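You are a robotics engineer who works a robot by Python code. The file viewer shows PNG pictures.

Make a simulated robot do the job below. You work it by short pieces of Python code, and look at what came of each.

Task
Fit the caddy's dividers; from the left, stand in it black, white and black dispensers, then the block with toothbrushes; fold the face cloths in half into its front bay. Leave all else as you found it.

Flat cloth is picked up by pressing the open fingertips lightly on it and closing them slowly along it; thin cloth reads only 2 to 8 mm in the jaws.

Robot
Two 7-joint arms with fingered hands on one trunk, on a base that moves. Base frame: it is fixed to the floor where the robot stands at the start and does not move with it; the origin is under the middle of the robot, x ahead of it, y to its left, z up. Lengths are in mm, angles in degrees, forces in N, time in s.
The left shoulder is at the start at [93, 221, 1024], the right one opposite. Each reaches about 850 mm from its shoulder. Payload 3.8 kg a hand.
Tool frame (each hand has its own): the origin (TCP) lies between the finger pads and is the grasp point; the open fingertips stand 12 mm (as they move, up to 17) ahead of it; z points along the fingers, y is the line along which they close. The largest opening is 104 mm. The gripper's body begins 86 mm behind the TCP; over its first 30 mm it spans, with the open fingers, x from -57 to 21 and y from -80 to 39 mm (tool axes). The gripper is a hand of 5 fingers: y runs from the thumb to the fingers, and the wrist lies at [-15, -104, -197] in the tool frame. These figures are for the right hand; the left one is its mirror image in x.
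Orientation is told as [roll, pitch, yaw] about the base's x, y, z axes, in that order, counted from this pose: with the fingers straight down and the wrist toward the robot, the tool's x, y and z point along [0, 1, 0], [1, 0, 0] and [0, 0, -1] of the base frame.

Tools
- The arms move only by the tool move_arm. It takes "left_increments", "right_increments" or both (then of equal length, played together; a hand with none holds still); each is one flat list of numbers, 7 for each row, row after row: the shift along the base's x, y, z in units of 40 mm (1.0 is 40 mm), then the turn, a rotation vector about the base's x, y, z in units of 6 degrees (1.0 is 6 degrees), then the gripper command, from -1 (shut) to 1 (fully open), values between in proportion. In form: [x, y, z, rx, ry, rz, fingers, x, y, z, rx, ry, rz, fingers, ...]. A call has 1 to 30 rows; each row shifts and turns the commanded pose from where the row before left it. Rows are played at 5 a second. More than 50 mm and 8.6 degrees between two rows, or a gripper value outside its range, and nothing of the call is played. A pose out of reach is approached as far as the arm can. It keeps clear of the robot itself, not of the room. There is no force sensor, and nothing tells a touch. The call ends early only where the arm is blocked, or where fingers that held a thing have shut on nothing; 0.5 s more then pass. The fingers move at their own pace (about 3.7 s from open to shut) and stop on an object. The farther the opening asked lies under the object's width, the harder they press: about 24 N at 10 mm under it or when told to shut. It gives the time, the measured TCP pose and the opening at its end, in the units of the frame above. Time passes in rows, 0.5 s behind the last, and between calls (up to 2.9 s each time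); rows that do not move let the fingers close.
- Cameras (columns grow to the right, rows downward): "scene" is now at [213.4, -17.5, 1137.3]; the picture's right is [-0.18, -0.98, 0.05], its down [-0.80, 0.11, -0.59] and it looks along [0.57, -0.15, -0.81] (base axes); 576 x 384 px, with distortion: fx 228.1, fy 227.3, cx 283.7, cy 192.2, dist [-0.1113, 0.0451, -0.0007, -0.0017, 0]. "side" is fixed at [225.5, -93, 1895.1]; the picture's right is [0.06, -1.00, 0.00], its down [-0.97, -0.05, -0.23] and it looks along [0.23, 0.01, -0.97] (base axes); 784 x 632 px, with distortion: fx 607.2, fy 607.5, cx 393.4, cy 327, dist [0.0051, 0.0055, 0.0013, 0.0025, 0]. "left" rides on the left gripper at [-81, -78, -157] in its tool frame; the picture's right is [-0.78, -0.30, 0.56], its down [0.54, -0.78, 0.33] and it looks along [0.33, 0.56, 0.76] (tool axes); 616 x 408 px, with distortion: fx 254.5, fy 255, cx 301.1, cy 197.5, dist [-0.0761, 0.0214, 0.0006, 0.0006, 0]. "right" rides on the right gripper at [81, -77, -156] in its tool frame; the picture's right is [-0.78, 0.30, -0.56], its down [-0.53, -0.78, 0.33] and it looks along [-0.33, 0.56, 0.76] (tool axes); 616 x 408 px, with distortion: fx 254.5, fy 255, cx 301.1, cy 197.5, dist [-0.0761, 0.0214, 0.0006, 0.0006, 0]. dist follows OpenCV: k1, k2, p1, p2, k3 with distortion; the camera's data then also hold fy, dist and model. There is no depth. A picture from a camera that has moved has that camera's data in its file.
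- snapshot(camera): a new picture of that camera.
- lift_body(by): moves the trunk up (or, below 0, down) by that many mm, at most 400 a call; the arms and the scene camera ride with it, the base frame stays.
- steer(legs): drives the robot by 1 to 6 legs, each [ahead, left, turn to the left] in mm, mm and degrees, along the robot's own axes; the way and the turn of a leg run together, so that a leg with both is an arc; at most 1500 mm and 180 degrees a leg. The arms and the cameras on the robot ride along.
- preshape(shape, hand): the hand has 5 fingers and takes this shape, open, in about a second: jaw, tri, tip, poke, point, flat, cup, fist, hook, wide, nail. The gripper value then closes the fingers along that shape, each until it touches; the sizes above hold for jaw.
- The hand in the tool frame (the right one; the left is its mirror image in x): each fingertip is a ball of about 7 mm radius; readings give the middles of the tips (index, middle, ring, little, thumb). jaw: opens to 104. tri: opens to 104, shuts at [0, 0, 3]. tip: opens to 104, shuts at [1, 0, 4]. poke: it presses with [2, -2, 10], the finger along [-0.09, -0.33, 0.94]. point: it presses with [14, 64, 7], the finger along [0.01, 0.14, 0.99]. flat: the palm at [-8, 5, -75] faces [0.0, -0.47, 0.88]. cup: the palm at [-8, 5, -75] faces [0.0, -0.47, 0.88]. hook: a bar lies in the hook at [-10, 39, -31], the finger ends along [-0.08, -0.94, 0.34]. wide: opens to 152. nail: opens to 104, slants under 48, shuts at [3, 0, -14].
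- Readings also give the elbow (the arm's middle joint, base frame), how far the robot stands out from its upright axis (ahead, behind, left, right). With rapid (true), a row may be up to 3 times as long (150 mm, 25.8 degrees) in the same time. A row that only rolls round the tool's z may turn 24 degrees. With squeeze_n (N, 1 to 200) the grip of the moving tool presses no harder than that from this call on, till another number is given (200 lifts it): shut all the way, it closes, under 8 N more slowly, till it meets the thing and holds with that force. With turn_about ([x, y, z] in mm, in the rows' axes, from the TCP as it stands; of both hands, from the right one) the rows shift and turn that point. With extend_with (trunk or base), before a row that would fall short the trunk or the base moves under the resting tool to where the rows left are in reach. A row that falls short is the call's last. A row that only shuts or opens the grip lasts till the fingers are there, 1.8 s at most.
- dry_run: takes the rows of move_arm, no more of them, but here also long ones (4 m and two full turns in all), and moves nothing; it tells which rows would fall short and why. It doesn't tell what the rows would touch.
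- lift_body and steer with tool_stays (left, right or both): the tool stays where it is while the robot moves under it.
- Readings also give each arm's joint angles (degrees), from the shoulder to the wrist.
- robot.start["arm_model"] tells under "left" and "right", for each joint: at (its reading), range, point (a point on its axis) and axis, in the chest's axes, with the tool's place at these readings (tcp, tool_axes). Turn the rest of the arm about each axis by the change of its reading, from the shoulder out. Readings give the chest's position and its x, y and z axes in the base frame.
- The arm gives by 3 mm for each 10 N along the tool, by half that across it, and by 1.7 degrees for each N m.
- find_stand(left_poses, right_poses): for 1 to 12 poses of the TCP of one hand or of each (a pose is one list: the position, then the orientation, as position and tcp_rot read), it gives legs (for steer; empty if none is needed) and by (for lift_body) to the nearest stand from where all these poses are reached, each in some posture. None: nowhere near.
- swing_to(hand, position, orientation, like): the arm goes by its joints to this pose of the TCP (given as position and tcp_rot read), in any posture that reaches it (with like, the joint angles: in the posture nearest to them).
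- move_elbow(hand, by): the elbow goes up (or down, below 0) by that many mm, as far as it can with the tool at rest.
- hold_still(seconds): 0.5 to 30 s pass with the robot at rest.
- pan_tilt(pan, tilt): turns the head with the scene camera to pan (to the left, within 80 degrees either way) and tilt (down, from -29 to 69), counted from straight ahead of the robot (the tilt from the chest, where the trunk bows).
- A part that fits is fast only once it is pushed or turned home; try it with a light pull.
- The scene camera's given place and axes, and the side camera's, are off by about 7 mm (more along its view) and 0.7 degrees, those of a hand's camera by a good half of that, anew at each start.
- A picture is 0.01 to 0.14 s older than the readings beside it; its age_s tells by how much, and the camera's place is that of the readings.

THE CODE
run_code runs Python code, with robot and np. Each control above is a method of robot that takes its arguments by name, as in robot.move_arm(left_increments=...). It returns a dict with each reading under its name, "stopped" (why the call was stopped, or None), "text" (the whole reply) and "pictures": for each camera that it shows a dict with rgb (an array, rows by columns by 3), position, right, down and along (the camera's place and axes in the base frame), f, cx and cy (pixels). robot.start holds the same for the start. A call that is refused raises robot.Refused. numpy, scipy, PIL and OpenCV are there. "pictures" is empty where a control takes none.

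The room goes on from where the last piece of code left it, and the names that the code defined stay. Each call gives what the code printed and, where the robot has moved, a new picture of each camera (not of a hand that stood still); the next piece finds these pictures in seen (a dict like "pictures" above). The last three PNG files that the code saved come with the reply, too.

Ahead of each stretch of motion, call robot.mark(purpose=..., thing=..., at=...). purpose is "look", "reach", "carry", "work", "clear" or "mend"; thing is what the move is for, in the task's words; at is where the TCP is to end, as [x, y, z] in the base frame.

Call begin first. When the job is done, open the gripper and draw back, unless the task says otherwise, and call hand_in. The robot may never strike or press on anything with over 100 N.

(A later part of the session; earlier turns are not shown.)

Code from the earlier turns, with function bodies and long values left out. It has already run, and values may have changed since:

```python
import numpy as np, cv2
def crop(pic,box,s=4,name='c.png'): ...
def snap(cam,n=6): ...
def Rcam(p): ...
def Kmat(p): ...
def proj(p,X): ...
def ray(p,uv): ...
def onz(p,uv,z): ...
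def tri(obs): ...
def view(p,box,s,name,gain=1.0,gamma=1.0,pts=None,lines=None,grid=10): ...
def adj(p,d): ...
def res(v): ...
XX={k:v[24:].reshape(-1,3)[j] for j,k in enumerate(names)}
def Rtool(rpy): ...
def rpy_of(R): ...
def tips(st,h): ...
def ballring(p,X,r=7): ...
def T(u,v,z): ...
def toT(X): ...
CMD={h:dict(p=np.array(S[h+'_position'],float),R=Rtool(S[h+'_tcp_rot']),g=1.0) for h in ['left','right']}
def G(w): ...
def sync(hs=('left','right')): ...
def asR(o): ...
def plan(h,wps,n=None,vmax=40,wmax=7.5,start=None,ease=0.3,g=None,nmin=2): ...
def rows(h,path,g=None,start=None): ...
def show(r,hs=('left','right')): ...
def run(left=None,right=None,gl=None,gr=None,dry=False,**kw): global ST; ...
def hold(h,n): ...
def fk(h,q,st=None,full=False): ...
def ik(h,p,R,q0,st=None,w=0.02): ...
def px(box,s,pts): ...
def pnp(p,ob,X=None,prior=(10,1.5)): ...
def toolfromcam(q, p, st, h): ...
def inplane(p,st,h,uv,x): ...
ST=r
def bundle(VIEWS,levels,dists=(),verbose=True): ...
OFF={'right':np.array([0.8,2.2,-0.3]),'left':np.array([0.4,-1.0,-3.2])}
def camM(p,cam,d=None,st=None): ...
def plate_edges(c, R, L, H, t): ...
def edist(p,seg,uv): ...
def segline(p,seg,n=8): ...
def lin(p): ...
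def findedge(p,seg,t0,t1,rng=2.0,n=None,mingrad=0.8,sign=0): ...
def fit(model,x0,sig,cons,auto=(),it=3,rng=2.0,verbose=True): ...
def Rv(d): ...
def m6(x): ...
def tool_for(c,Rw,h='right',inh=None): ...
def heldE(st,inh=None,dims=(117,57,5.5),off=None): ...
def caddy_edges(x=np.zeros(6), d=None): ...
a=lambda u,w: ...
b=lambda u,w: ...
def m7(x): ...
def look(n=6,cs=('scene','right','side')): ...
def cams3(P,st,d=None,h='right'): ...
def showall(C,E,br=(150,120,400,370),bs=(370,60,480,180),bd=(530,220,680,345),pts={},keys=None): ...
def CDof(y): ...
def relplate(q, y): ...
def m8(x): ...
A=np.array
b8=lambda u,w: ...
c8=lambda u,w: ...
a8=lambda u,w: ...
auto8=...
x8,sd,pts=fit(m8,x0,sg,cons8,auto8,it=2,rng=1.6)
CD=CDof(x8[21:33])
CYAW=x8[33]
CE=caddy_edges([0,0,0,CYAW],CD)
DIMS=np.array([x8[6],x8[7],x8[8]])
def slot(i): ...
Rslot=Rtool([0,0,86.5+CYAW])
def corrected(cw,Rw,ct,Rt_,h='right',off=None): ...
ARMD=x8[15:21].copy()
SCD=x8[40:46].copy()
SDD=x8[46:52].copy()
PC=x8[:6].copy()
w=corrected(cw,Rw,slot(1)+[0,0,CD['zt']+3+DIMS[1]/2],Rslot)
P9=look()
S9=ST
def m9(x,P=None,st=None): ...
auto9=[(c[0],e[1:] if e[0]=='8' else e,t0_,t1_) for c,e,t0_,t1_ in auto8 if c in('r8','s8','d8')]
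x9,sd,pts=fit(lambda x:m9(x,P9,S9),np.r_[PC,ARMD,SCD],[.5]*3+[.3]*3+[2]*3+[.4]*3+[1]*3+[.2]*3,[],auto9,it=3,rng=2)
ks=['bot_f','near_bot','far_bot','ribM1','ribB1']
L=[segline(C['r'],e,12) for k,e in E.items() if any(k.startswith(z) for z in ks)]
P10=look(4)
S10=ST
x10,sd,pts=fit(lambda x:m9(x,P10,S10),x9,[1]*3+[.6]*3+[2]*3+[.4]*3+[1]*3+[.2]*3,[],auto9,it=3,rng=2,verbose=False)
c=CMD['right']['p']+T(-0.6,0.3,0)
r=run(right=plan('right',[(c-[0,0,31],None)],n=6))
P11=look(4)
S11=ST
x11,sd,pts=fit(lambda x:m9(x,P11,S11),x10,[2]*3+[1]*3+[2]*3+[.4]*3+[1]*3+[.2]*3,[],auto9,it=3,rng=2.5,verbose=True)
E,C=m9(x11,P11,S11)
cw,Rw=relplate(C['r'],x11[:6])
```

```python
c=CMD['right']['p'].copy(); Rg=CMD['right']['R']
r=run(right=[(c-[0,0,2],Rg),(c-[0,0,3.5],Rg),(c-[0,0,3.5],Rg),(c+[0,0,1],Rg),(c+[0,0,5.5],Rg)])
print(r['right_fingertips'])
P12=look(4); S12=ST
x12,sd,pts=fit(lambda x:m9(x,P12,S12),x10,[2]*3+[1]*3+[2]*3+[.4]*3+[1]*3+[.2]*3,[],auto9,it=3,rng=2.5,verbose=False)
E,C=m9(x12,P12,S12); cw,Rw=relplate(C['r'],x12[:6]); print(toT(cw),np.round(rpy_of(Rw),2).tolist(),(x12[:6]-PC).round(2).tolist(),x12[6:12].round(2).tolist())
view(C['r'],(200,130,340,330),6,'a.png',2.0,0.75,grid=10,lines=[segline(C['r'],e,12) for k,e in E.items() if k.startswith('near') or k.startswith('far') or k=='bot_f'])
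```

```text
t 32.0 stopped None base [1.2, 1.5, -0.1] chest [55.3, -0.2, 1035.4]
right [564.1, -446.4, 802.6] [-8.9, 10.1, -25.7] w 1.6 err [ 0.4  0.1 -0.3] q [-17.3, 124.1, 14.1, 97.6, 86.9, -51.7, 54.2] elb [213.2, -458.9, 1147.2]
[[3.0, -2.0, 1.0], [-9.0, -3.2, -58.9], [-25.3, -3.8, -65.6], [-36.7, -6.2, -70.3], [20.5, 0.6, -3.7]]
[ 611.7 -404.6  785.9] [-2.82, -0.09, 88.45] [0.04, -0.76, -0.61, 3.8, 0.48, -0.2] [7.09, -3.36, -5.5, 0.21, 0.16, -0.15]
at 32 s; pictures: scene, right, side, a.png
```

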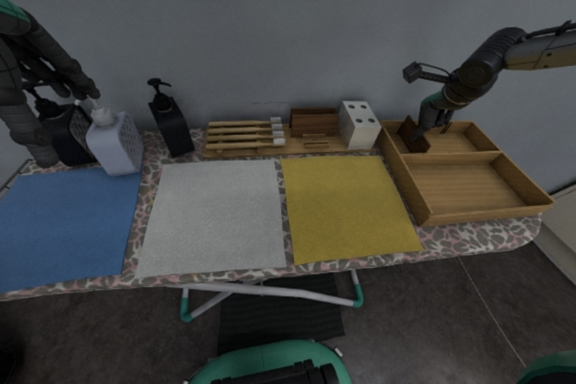

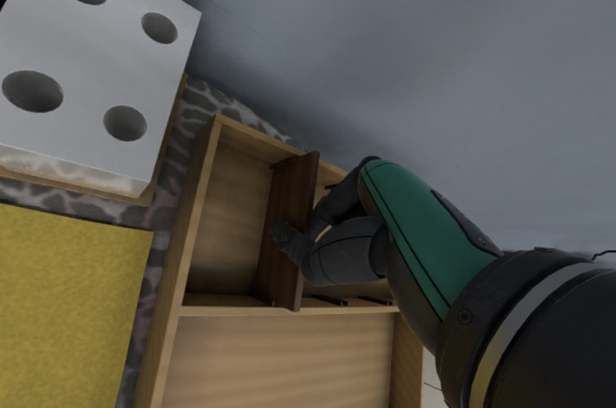

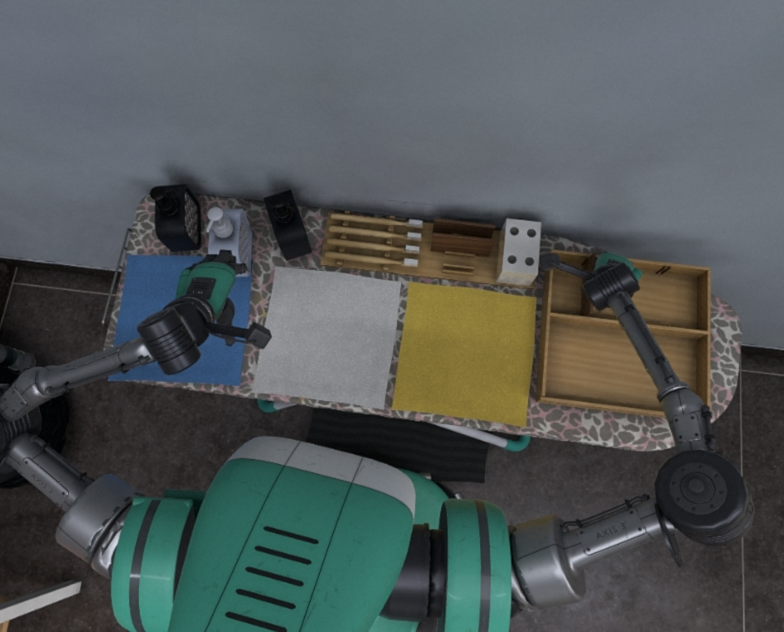

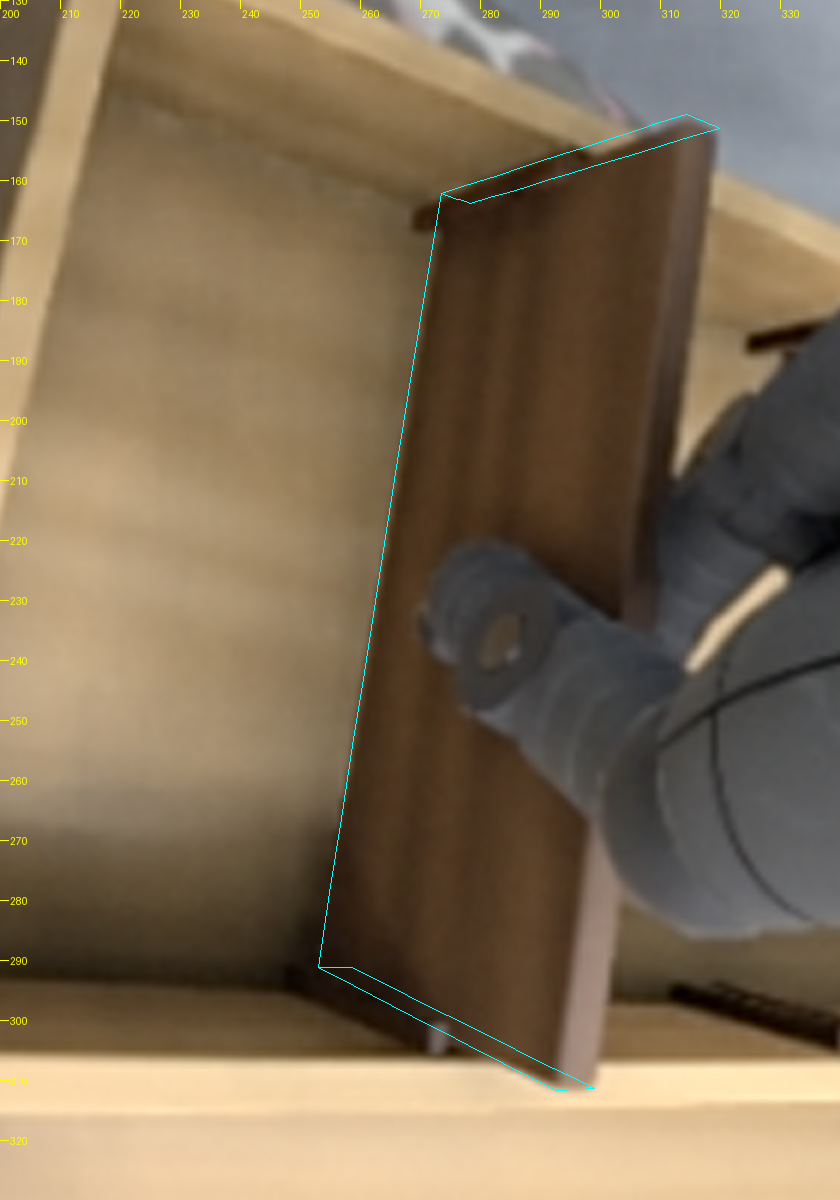

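```python
c=CMD['right']['p'].copy(); Rg=CMD['right']['R']
r=run(right=[(c-[0,0,4],Rg),(c-[0,0,8],Rg),(c-[0,0,11],Rg),(c-[0,0,13.5],Rg)])
print(r['right_fingertips'])
P13=look(4); S13=ST
auto9b=[z for z in auto9 if not(z[0]=='r' and z[1] in('near_f','far_f'))]+[('r','near_f',0.03,0.3),('r','far_f',0.03,0.3)]
x13,sd,pts=fit(lambda x:m9(x,P13,S13),np.r_[PC,x12[6:]],[1]*3+[.5]*3+[2]*3+[.4]*3+[1]*3+[.2]*3,[],auto9b,it=3,rng=2.5,verbose=False)
E,C=m9(x13,P13,S13); cw,Rw=relplate(C['r'],x13[:6]); print(toT(cw),np.round(rpy_of(Rw),2).tolist(),(x13[:6]-PC).round(2).tolist(),x13[6:12].round(2).tolist())
view(C['r'],(200,130,340,330),6,'a.png',2.6,0.7,grid=10)
```

```text
t 33.1 stopped None base [1.0, 1.5, -0.1] chest [53.3, 0.7, 1035.8]
right [564.3, -446.3, 798.1] [-8.7, 9.6, -25.7] w 1.6 err [0.6 0.2 8.7] q [-18.5, 124.0, 14.2, 97.4, 86.0, -50.6, 55.0] elb [214.9, -458.9, 1144.9]
[[2.8, -3.1, 1.0], [-9.0, -3.2, -58.9], [-25.3, -3.8, -65.6], [-36.7, -6.2, -70.3], [20.5, 0.6, -3.7]]
[ 610.7 -404.9  782.2] [0.02, -0.15, 86.5] [0.19, 0.41, -1.11, -0.06, -0.19, -0.55] [6.95, -3.46, -5.45, 0.2, 0.16, -0.14]
at 33 s; pictures: scene, right, side, a.png
```

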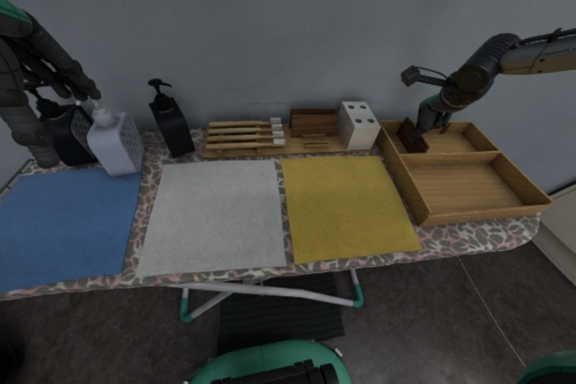

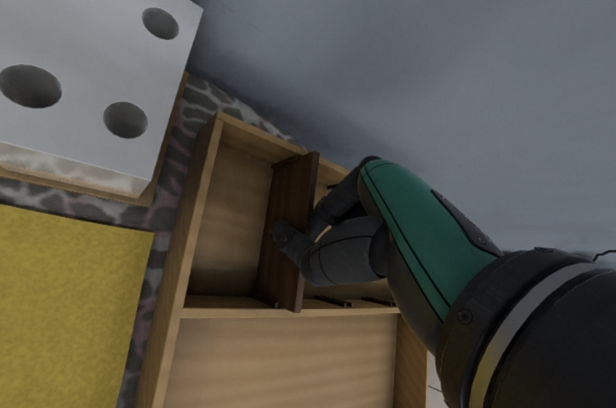

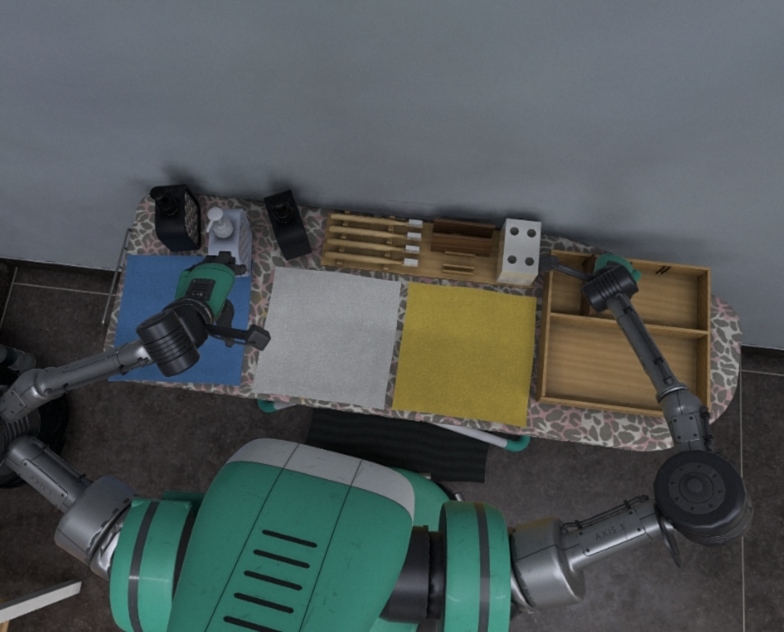

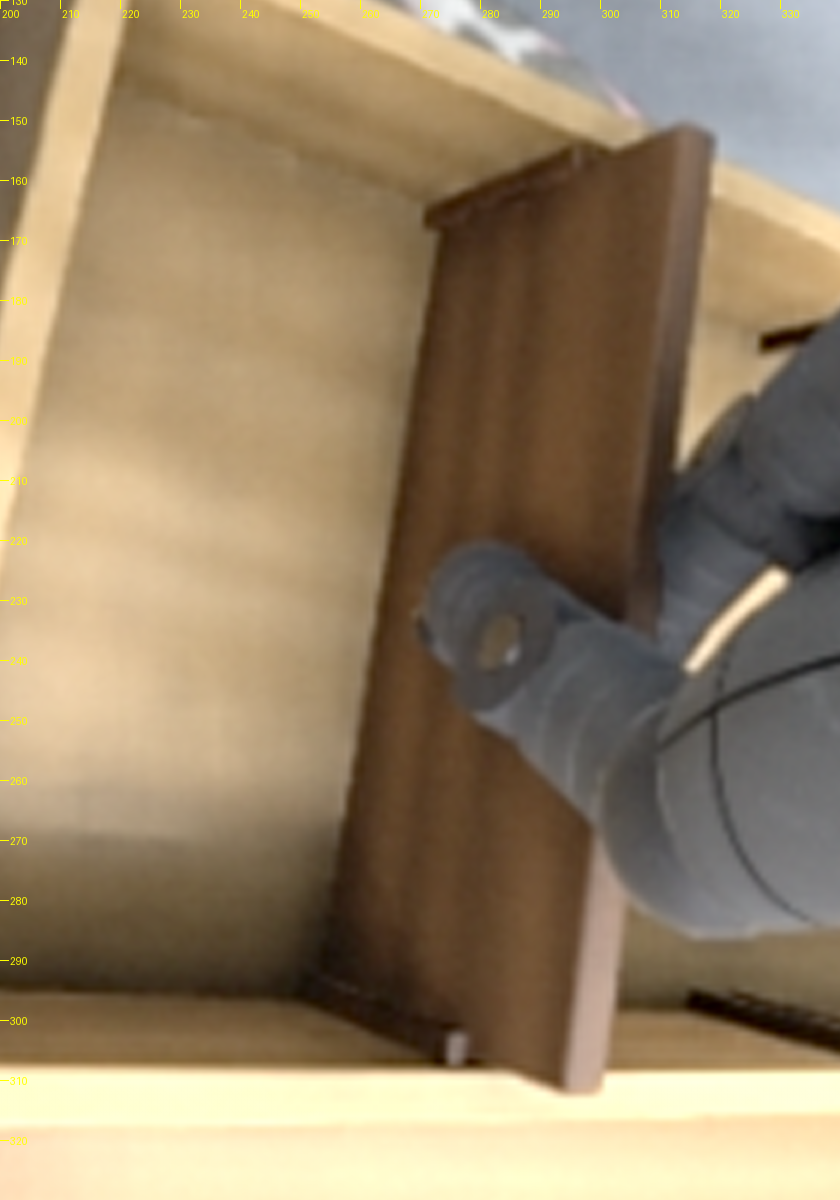

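```python
c=CMD['right']['p'].copy(); Rg=CMD['right']['R']
r=run(right=[(c+[0,0,5],Rg),(c+[0,0,9.5],Rg),(c+[0,0,12.5],Rg)])
P14=look(4); S14=ST
x14,sd,pts=fit(lambda x:m9(x,P14,S14),x13,[1]*3+[.5]*3+[2]*3+[.4]*3+[1]*3+[.2]*3,[],auto9b,it=3,rng=2.5,verbose=False)
E,C=m9(x14,P14,S14); cw,Rw=relplate(C['r'],x14[:6]); print(toT(cw),np.round(rpy_of(Rw),2).tolist(),(x14[:6]-PC).round(2).tolist(),x14[6:12].round(2).tolist())
view(C['r'],(200,130,340,330),6,'a.png',2.6,0.7,grid=10)
# second and third divider in the rack
sc=camM(P14['scene'],'scene',SCD); sdc=camM(P14['side'],'side',SDD)
view(sc,(275,90,365,160),12,'b.png',2.2,0.7,grid=5)
view(sdc,(415,200,525,290),10,'c.png',2.2,0.7,grid=5)
```

```text
t 34.1 stopped None base [1.2, 1.6, -0.1] chest [55.3, 0.1, 1035.1]
right [563.9, -446.6, 801.5] [-8.9, 10.1, -25.7] w 1.6 err [ 0.2 -0.1 -0.4] q [-17.4, 123.9, 14.1, 97.6, 86.7, -51.7, 54.3] elb [212.9, -458.9, 1147.0]
[ 610.6 -404.8  785. ] [0.17, -0.34, 86.2] [-0.09, 0.13, -0.98, 0.19, -0.07, -0.06] [7.21, -3.46, -5.72, 0.35, 0.24, -0.17]
at 34 s; pictures: scene, right, side, a.png, b.png, c.png
```

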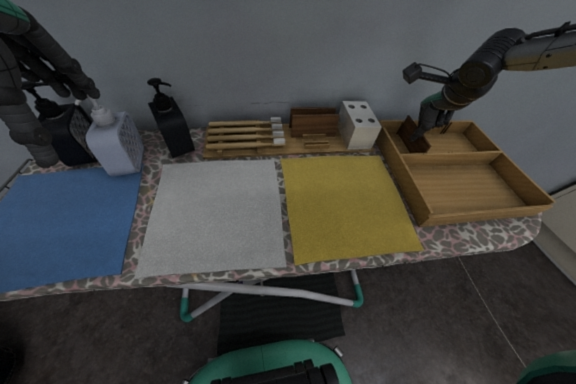

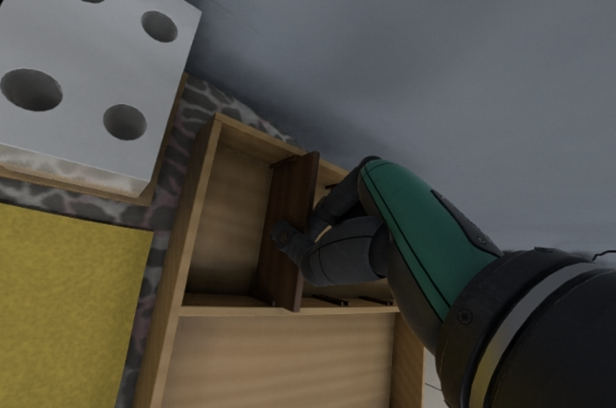

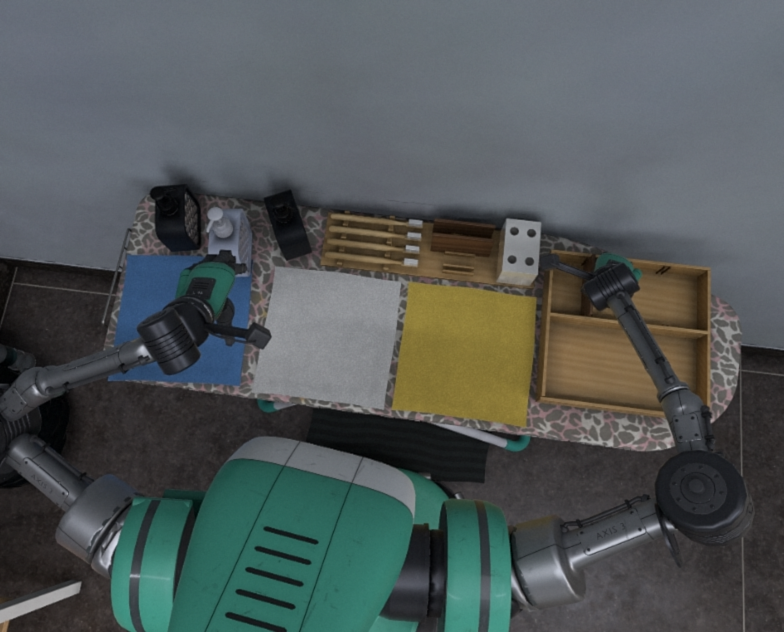

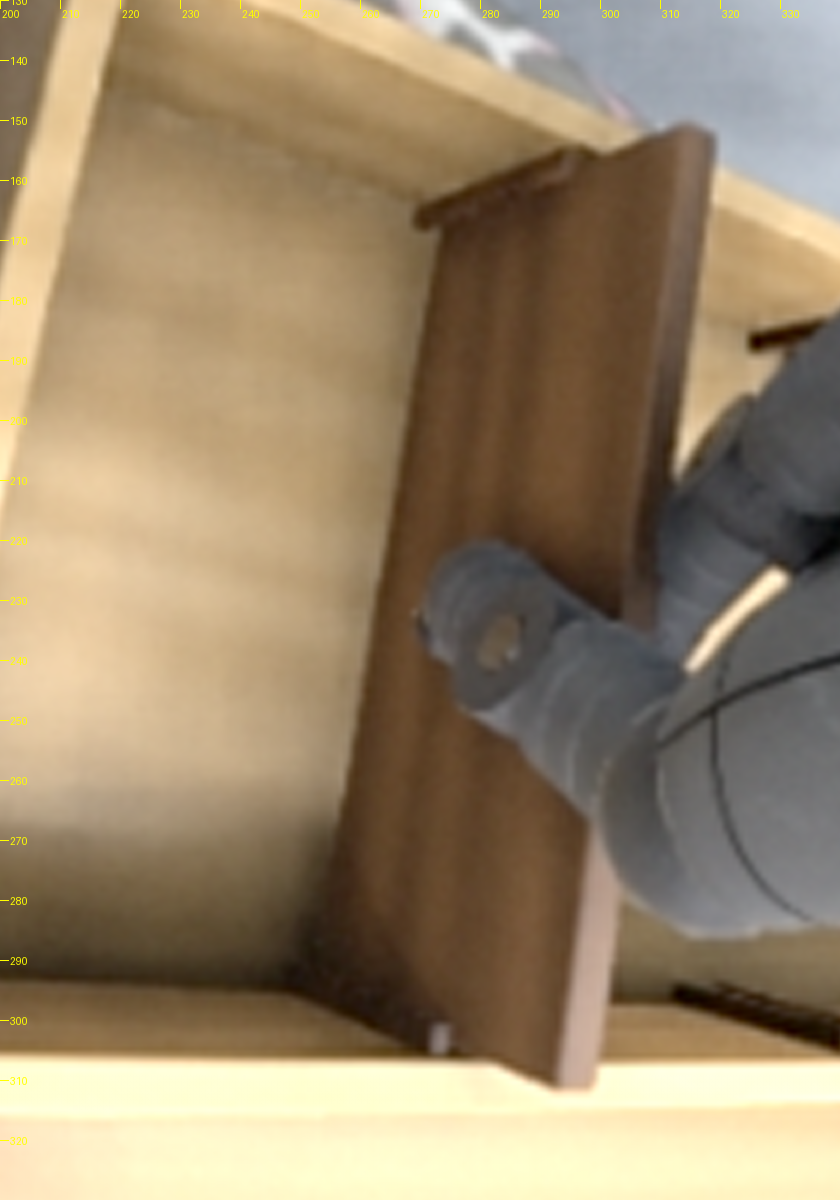

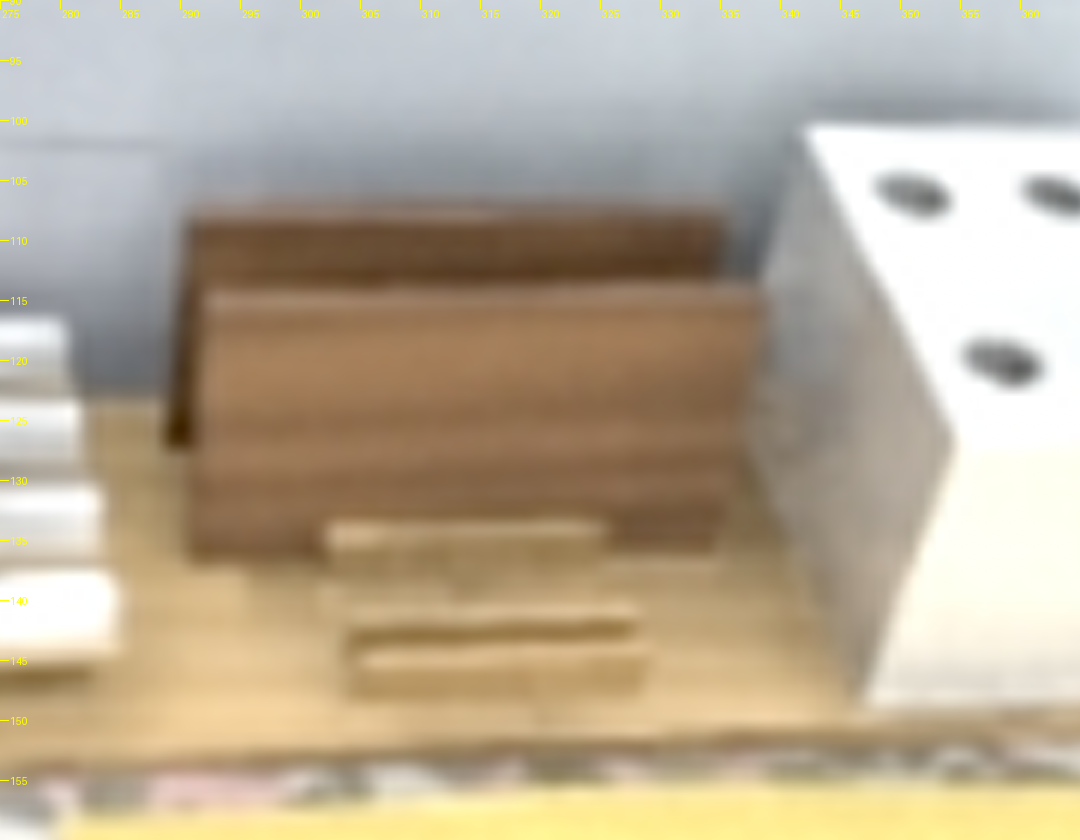

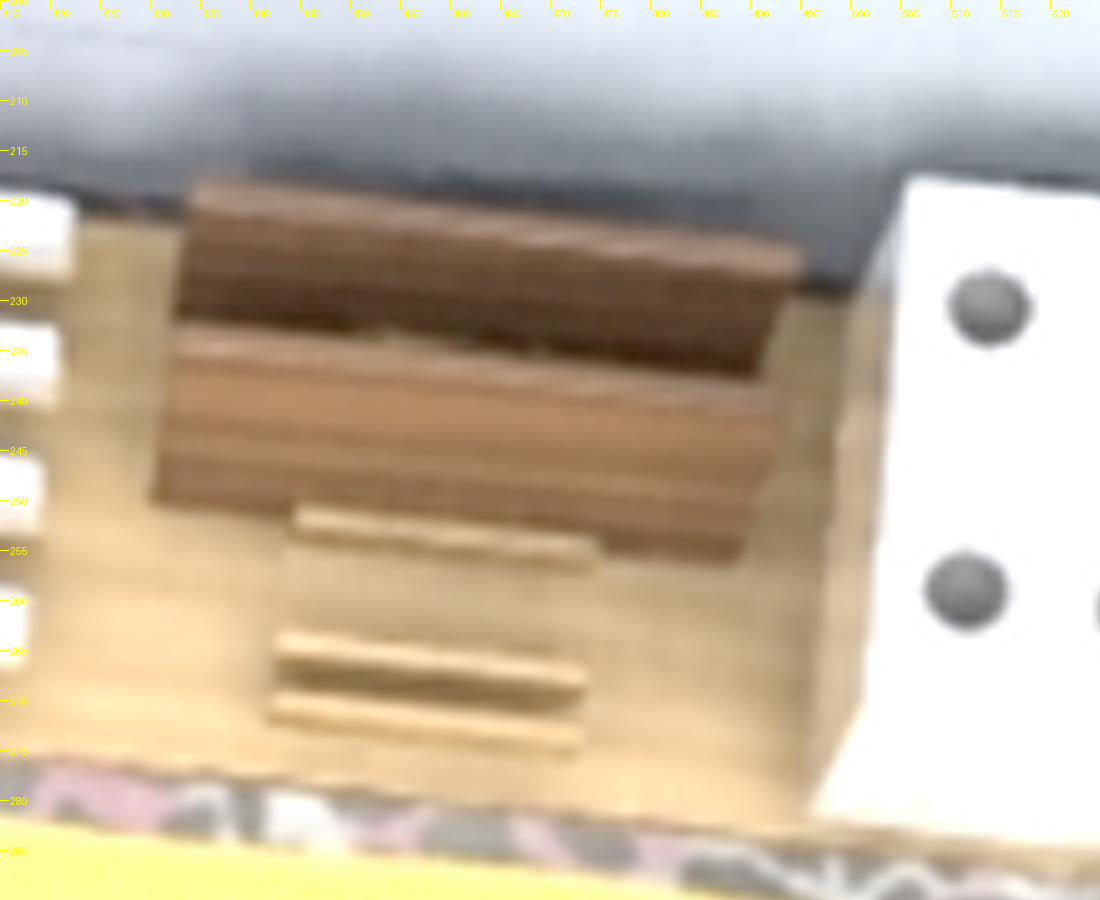

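```python
sn=px((275,90),12,dict(D2l=(207,298),D2r=(766,291),D2l0=(189,561),D3l=(188,210),D3r=(727,208),B_bl=(803,126),h_fl=(1003,362),h_bl=(913,194)))
sd_=px((415,200),10,dict(D2l=(176,333),D2r=(783,397),D2l0=(149,505),D3l=(196,186),D3r=(805,255),B_bl=(905,175),h_fl=(967,590),h_bl=(990,307)))
sc=camM(P14['scene'],'scene'); sdc=camM(P14['side'],'side')
for k in sn:
    X,e=tri([(sc,sn[k]),(sdc,sd_[k])]); print(k,toT(X),e,toT(XX[k]) if k in XX else '')
c=CMD['right']['p'].copy(); Rg=CMD['right']['R']
r=run(right=[(c-[0,0,2.5],Rg),(c-[0,0,4],Rg)])
robot.mark(purpose='clear',thing='divider',at=list(c+T(0,9,60)))
c=CMD['right']['p'].copy()
p=[(c+T(0,9*s,1*s),Rg) for s in (0,0.05,0.15,0.3,0.45,0.6,0.75,0.9,1,1)]
r=run(right=p,gr=G(62))
print(r['right_fingertips'])
```

```text
D2l [ 673.1 -100.2  811.5] [array([-0., -0.]), array([0.1, 0. ])] [ 662.9 -100.3  810.7]
D2r [ 673.8 -216.1  811.4] [array([-0.2, -0.1]), array([0.2, 0.1])] [ 663.8 -217.2  810.8]
D2l0 [659.  -99.5 755.9] [array([0., 0.]), array([-0.1, -0. ])] 
D3l [ 703.4 -100.8  811.4] [array([-0., -0.]), array([0., 0.])] [ 701.5 -100.4  810.3]
D3r [ 703.8 -217.1  810.6] [array([0.2, 0.1]), array([-0.2, -0.2])] [ 701.4 -217.   810.7]
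B_bl [ 716.6 -233.8  822.6] [array([-0.1, -0. ]), array([0.2, 0.1])] [ 714.4 -234.6  822.3]
h_fl [ 635.5 -251.7  822.1] [array([-0.1, -0. ]), array([0.1, 0. ])] [ 633.1 -251.3  822.3]
h_bl [ 692.3 -251.5  821.9] [array([0., 0.]), array([-0., -0.])] [ 689.8 -251.2  822.3]
t 34.8 stopped None base [1.1, 1.5, -0.1] chest [55.1, 0.1, 1035.2]
right [563.6, -446.5, 799.0] [-8.9, 10.1, -25.7] w 1.6 err [-0.1  0.   1.1] q [-17.9, 123.9, 14.1, 97.6, 86.5, -51.4, 54.6] elb [214.0, -459.1, 1145.9]
t 37.6 stopped None base [1.1, 1.5, -0.1] chest [55.3, 0.0, 1035.2]
right [564.6, -438.0, 798.3] [-8.8, 10.1, -25.5] w 62.1 err [ 0.3 -0.4 -0.6] q [-18.3, 124.7, 14.7, 98.3, 86.3, -51.4, 55.9] elb [216.1, -457.0, 1148.2]
[[1.0, 37.3, 3.5], [-9.5, -4.3, -46.5], [-24.8, -6.7, -54.7], [-37.0, -8.8, -62.3], [-0.4, -38.4, 3.3]]
at 38 s; pictures: scene, right, side
```

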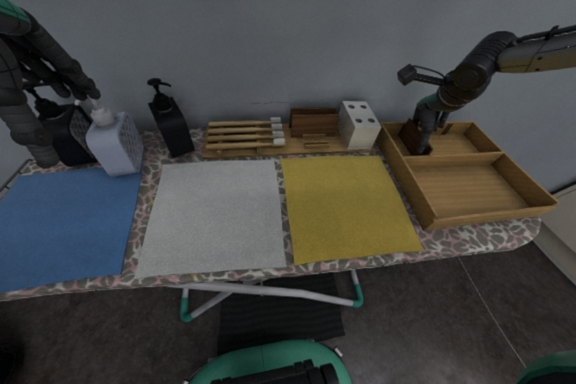

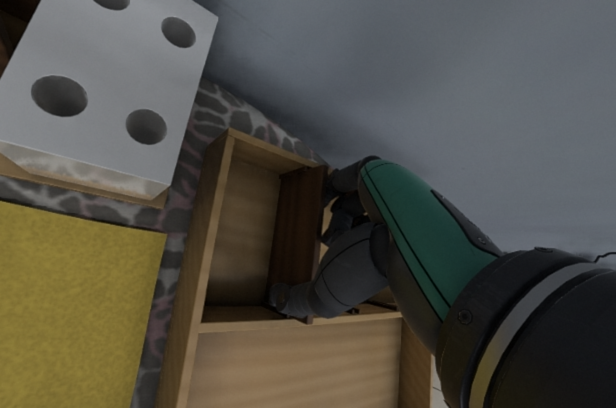

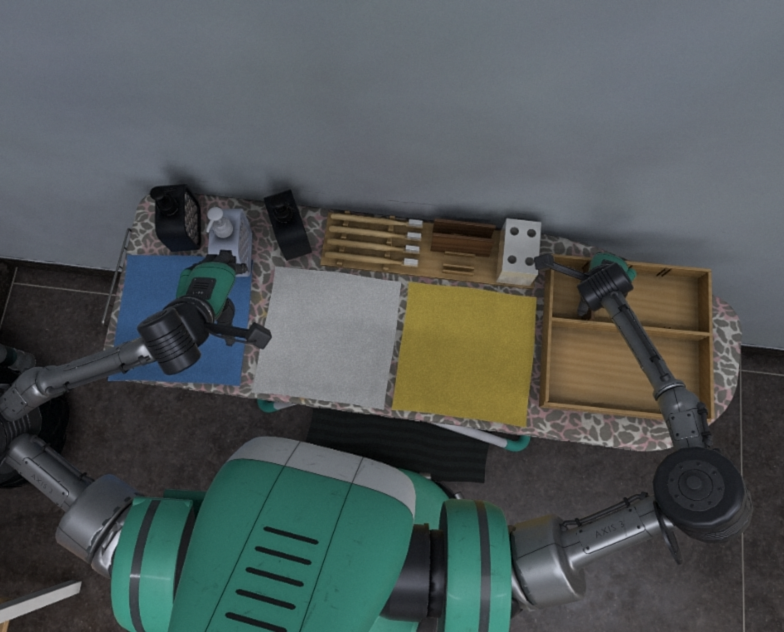

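```python
c=CMD['right']['p'].copy()
r=run(right=plan('right',[(c+T(0,1.5,30),None),(c+T(5,25,85),(-5,3,-20))],n=7),gr=1)
r=robot.preshape(shape='jaw',hand='right'); ST=r; CMD['right']['g']=1.0
P15=look(5); S15=ST
CPOSE=np.array([0,0,0,CYAW])
def fitcaddy(P,st,x0,auto,cons=(),rng=3,usehand=True):
    def m(x):
        C=dict(s=camM(P['scene'],'scene',SCD),d=camM(P['side'],'side',SDD))
        if usehand: C['r']=camM(P['right'],'right',x[4:10],st)
        return caddy_edges(x[:4],CD),C
    x,sd,pts=fit(m,np.r_[x0,ARMD],[10,10,0.01,3]+[3]*3+[.5]*3,cons,auto,it=4,rng=rng)
    return x,m(x),pts
autoc=[('d','left_out',0.35,0.95),('d','left_in',0.35,0.95),('d','mid_b',0.02,0.25),('d','mid_b',0.7,0.95),('d','back_out',0.65,0.97),('d','right_out',0.05,0.9),('s','right_out',0.05,0.9),('s','left_out',0.1,0.9),('s','back_out',0.55,0.97)]
x,(E,C),pts=fitcaddy(P15,S15,[-5,-4,0,1.0],autoc,usehand=False); print(x[:4].round(2).tolist())
C['r']=camM(P15['right'],'right',ARMD,S15)
showall(C,E,br=(120,120,420,400),bs=(365,95,565,240),bd=(520,230,740,430),pts=pts,keys=['rib','back_out','mid_b','left_out','right_out'])
```

```text
t 39.4 stopped None base [1.1, 1.5, -0.1] chest [54.9, 0.0, 1036.7]
right [570.8, -413.3, 883.3] [-5.0, 3.1, -20.1] w 90.7 err [-0.  -0.4 -0.6] q [-3.7, 121.2, 14.0, 104.9, 85.5, -54.2, 52.9] elb [175.0, -467.0, 1162.1]
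d/left_out n22 0.00±0.10; d/left_in n22 0.12±0.14; d/mid_b n9 -0.01±0.08; d/mid_b n9 -0.12±0.12; d/back_out n12 0.05±0.12; d/right_out n25 -0.10±0.25; s/right_out n24 0.20±0.04; s/left_out n19 0.00±0.05; s/back_out n7 0.29±0.62
[-5.71, -2.17, -0.0, 1.02]
at 43 s; pictures: scene, right, side, a.png, b.png, c.png
```

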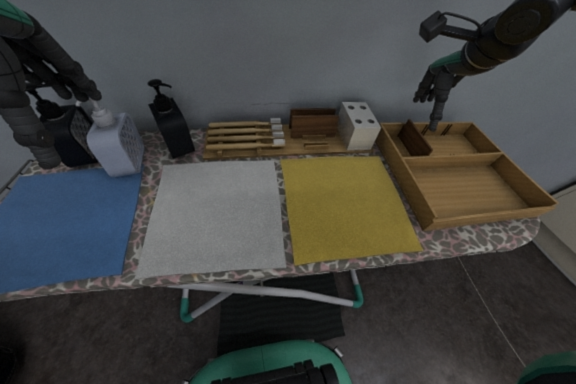

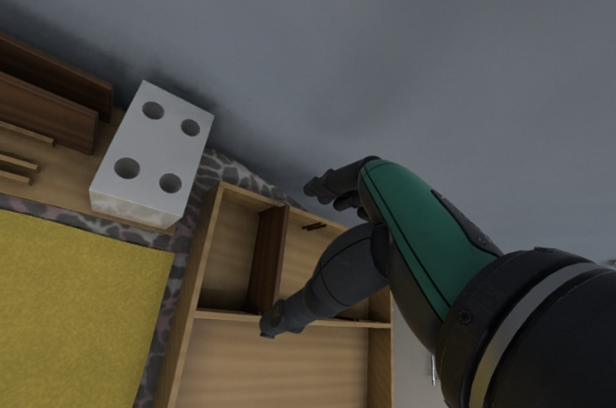

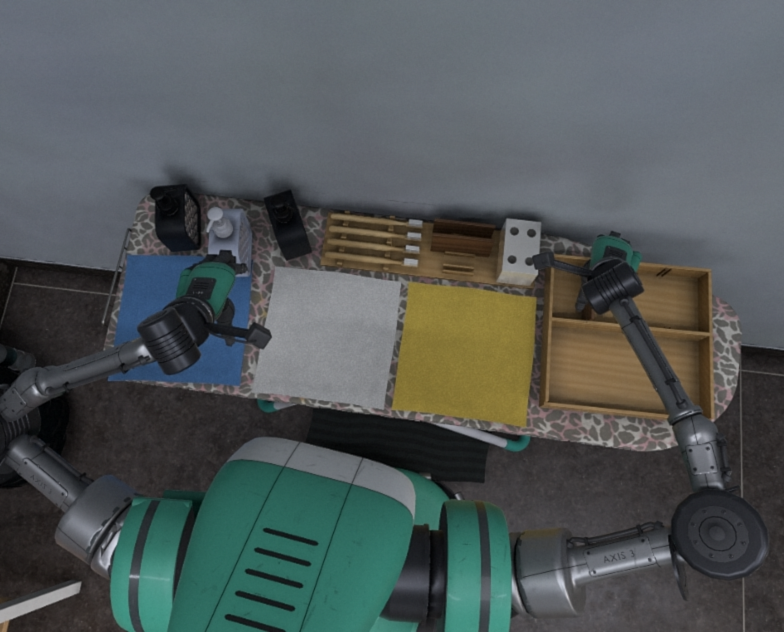

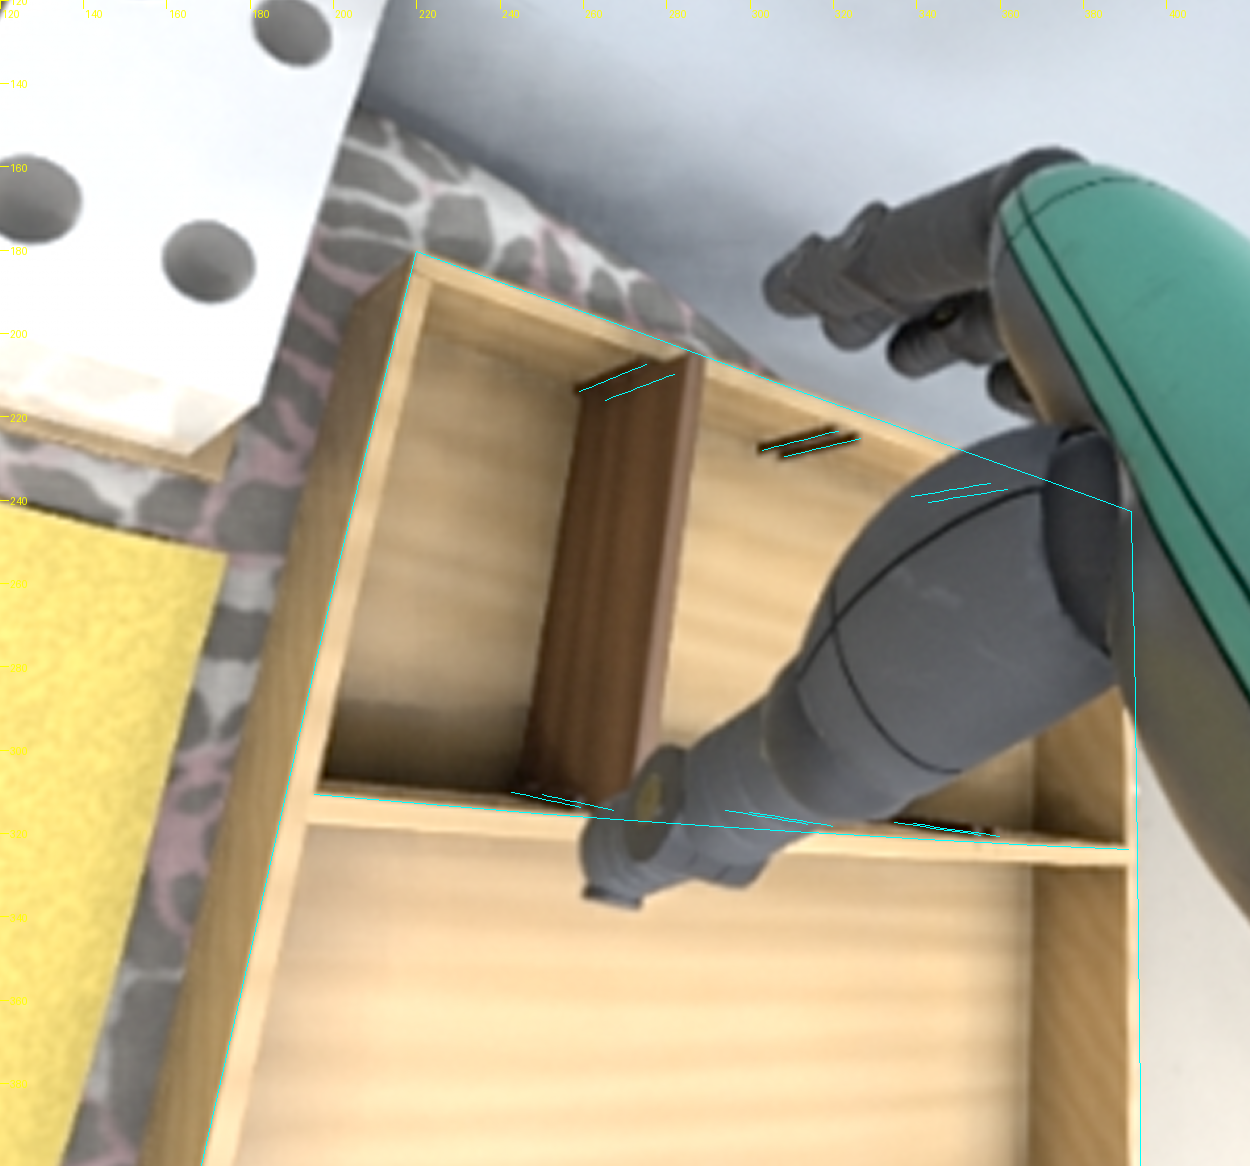

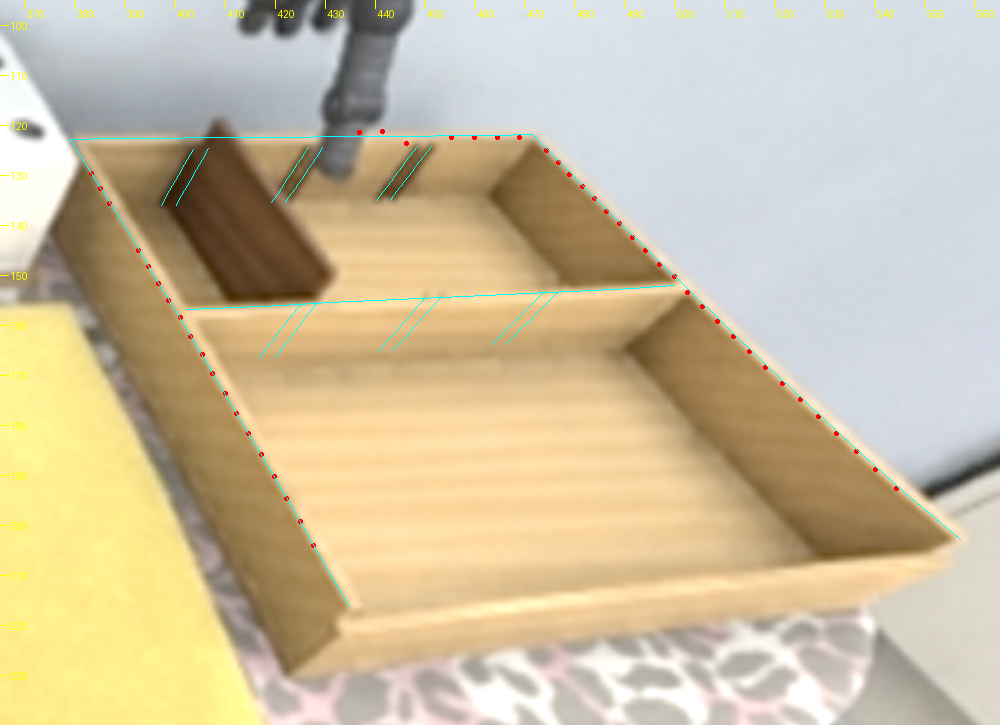

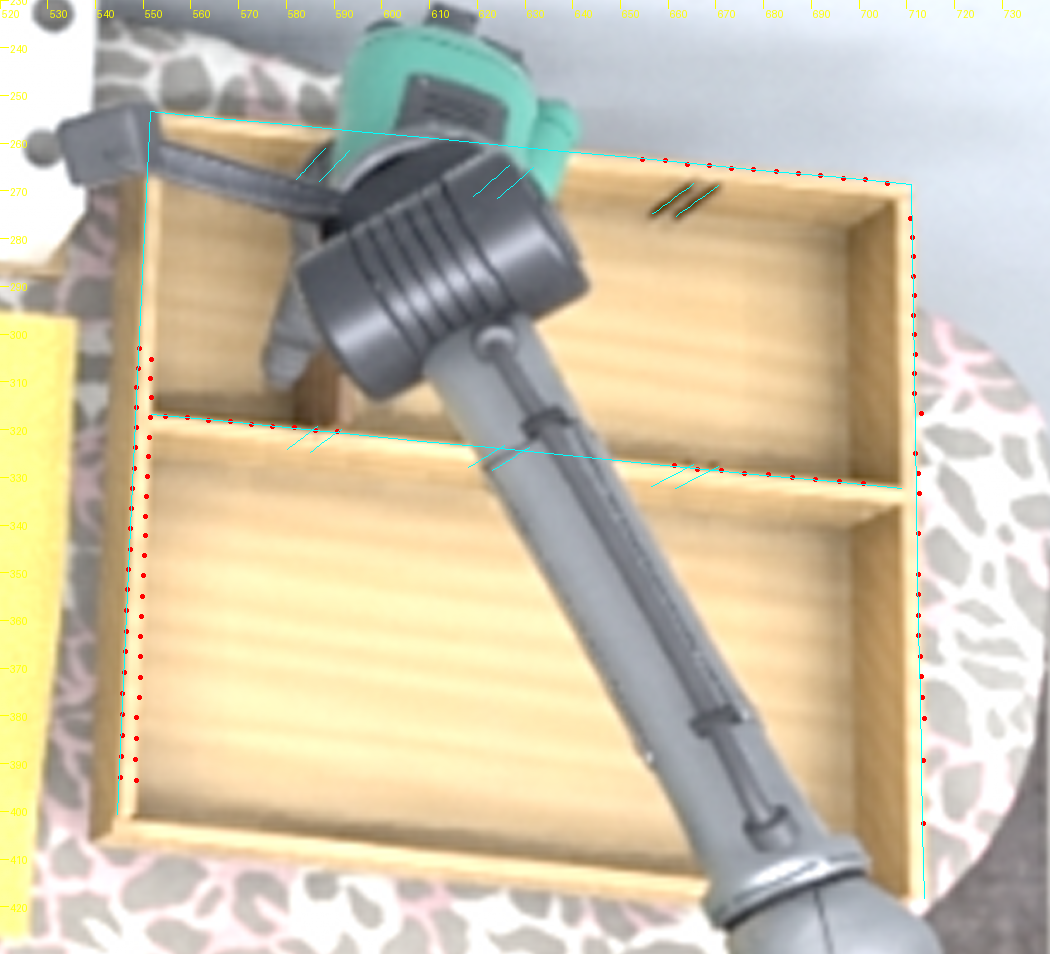

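```python
CPOSE=x[:4].copy(); CE=caddy_edges(CPOSE,CD)
RSH=T(2.3,0.2,0)
for k in list(XX):
    if k[:2] in('h_','B_','b1','b2','b3','b4','D3','R_'): XX[k]=XX[k]+RSH
OFF['right']=np.array([4,-1,-6.]); o=OFF['right']
robot.mark(purpose='reach',thing='second divider',at=list(T(655,-158,797)-o))
p=plan('right',[(T(625,-260,888)-o,(-2,-12,-10)),(T(652,-168,862)-o,(0,-24,-3.5)),(T(668.4,-158.2,825)-o,(0,-25,-3.3))],n=19)
r=run(right=p,gr=G(18))
print(r['right_fingertips'])
P16=look(5); S16=ST
q=camM(P16['right'],'right',o); tt=tips(S16,'right')+o
view(q,(90,110,410,370),4.5,'a.png',2.2,0.75,grid=20,lines=[ballring(q,X) for X in tt[[0,1,4]]],pts=proj(q,[XX[k] for k in['b1','b2','b3','b4','D3l','B_fl','B_fl0','Y_bl','W_br','crackL','B_fr']]))
view(camM(P16['side'],'side'),(400,180,560,320),7,'b.png',2,0.7)
```

```text
t 46.9 stopped None base [1.1, 1.5, -0.1] chest [55.6, -0.0, 1035.0]
right [653.6, -197.7, 831.1] [-0.1, -25.1, -3.0] w 17.2 err [0.1 0.  0.1] q [-37.0, 135.2, 37.4, 114.6, 25.5, -49.0, 109.4] elb [285.1, -414.0, 1133.0]
[[5.5, 15.7, 3.9], [-11.2, 15.9, 3.9], [-26.9, 17.4, 0.3], [-42.7, 17.6, -10.8], [0.4, -16.8, 2.9]]
at 47 s; pictures: scene, right, side, a.png, b.png
```

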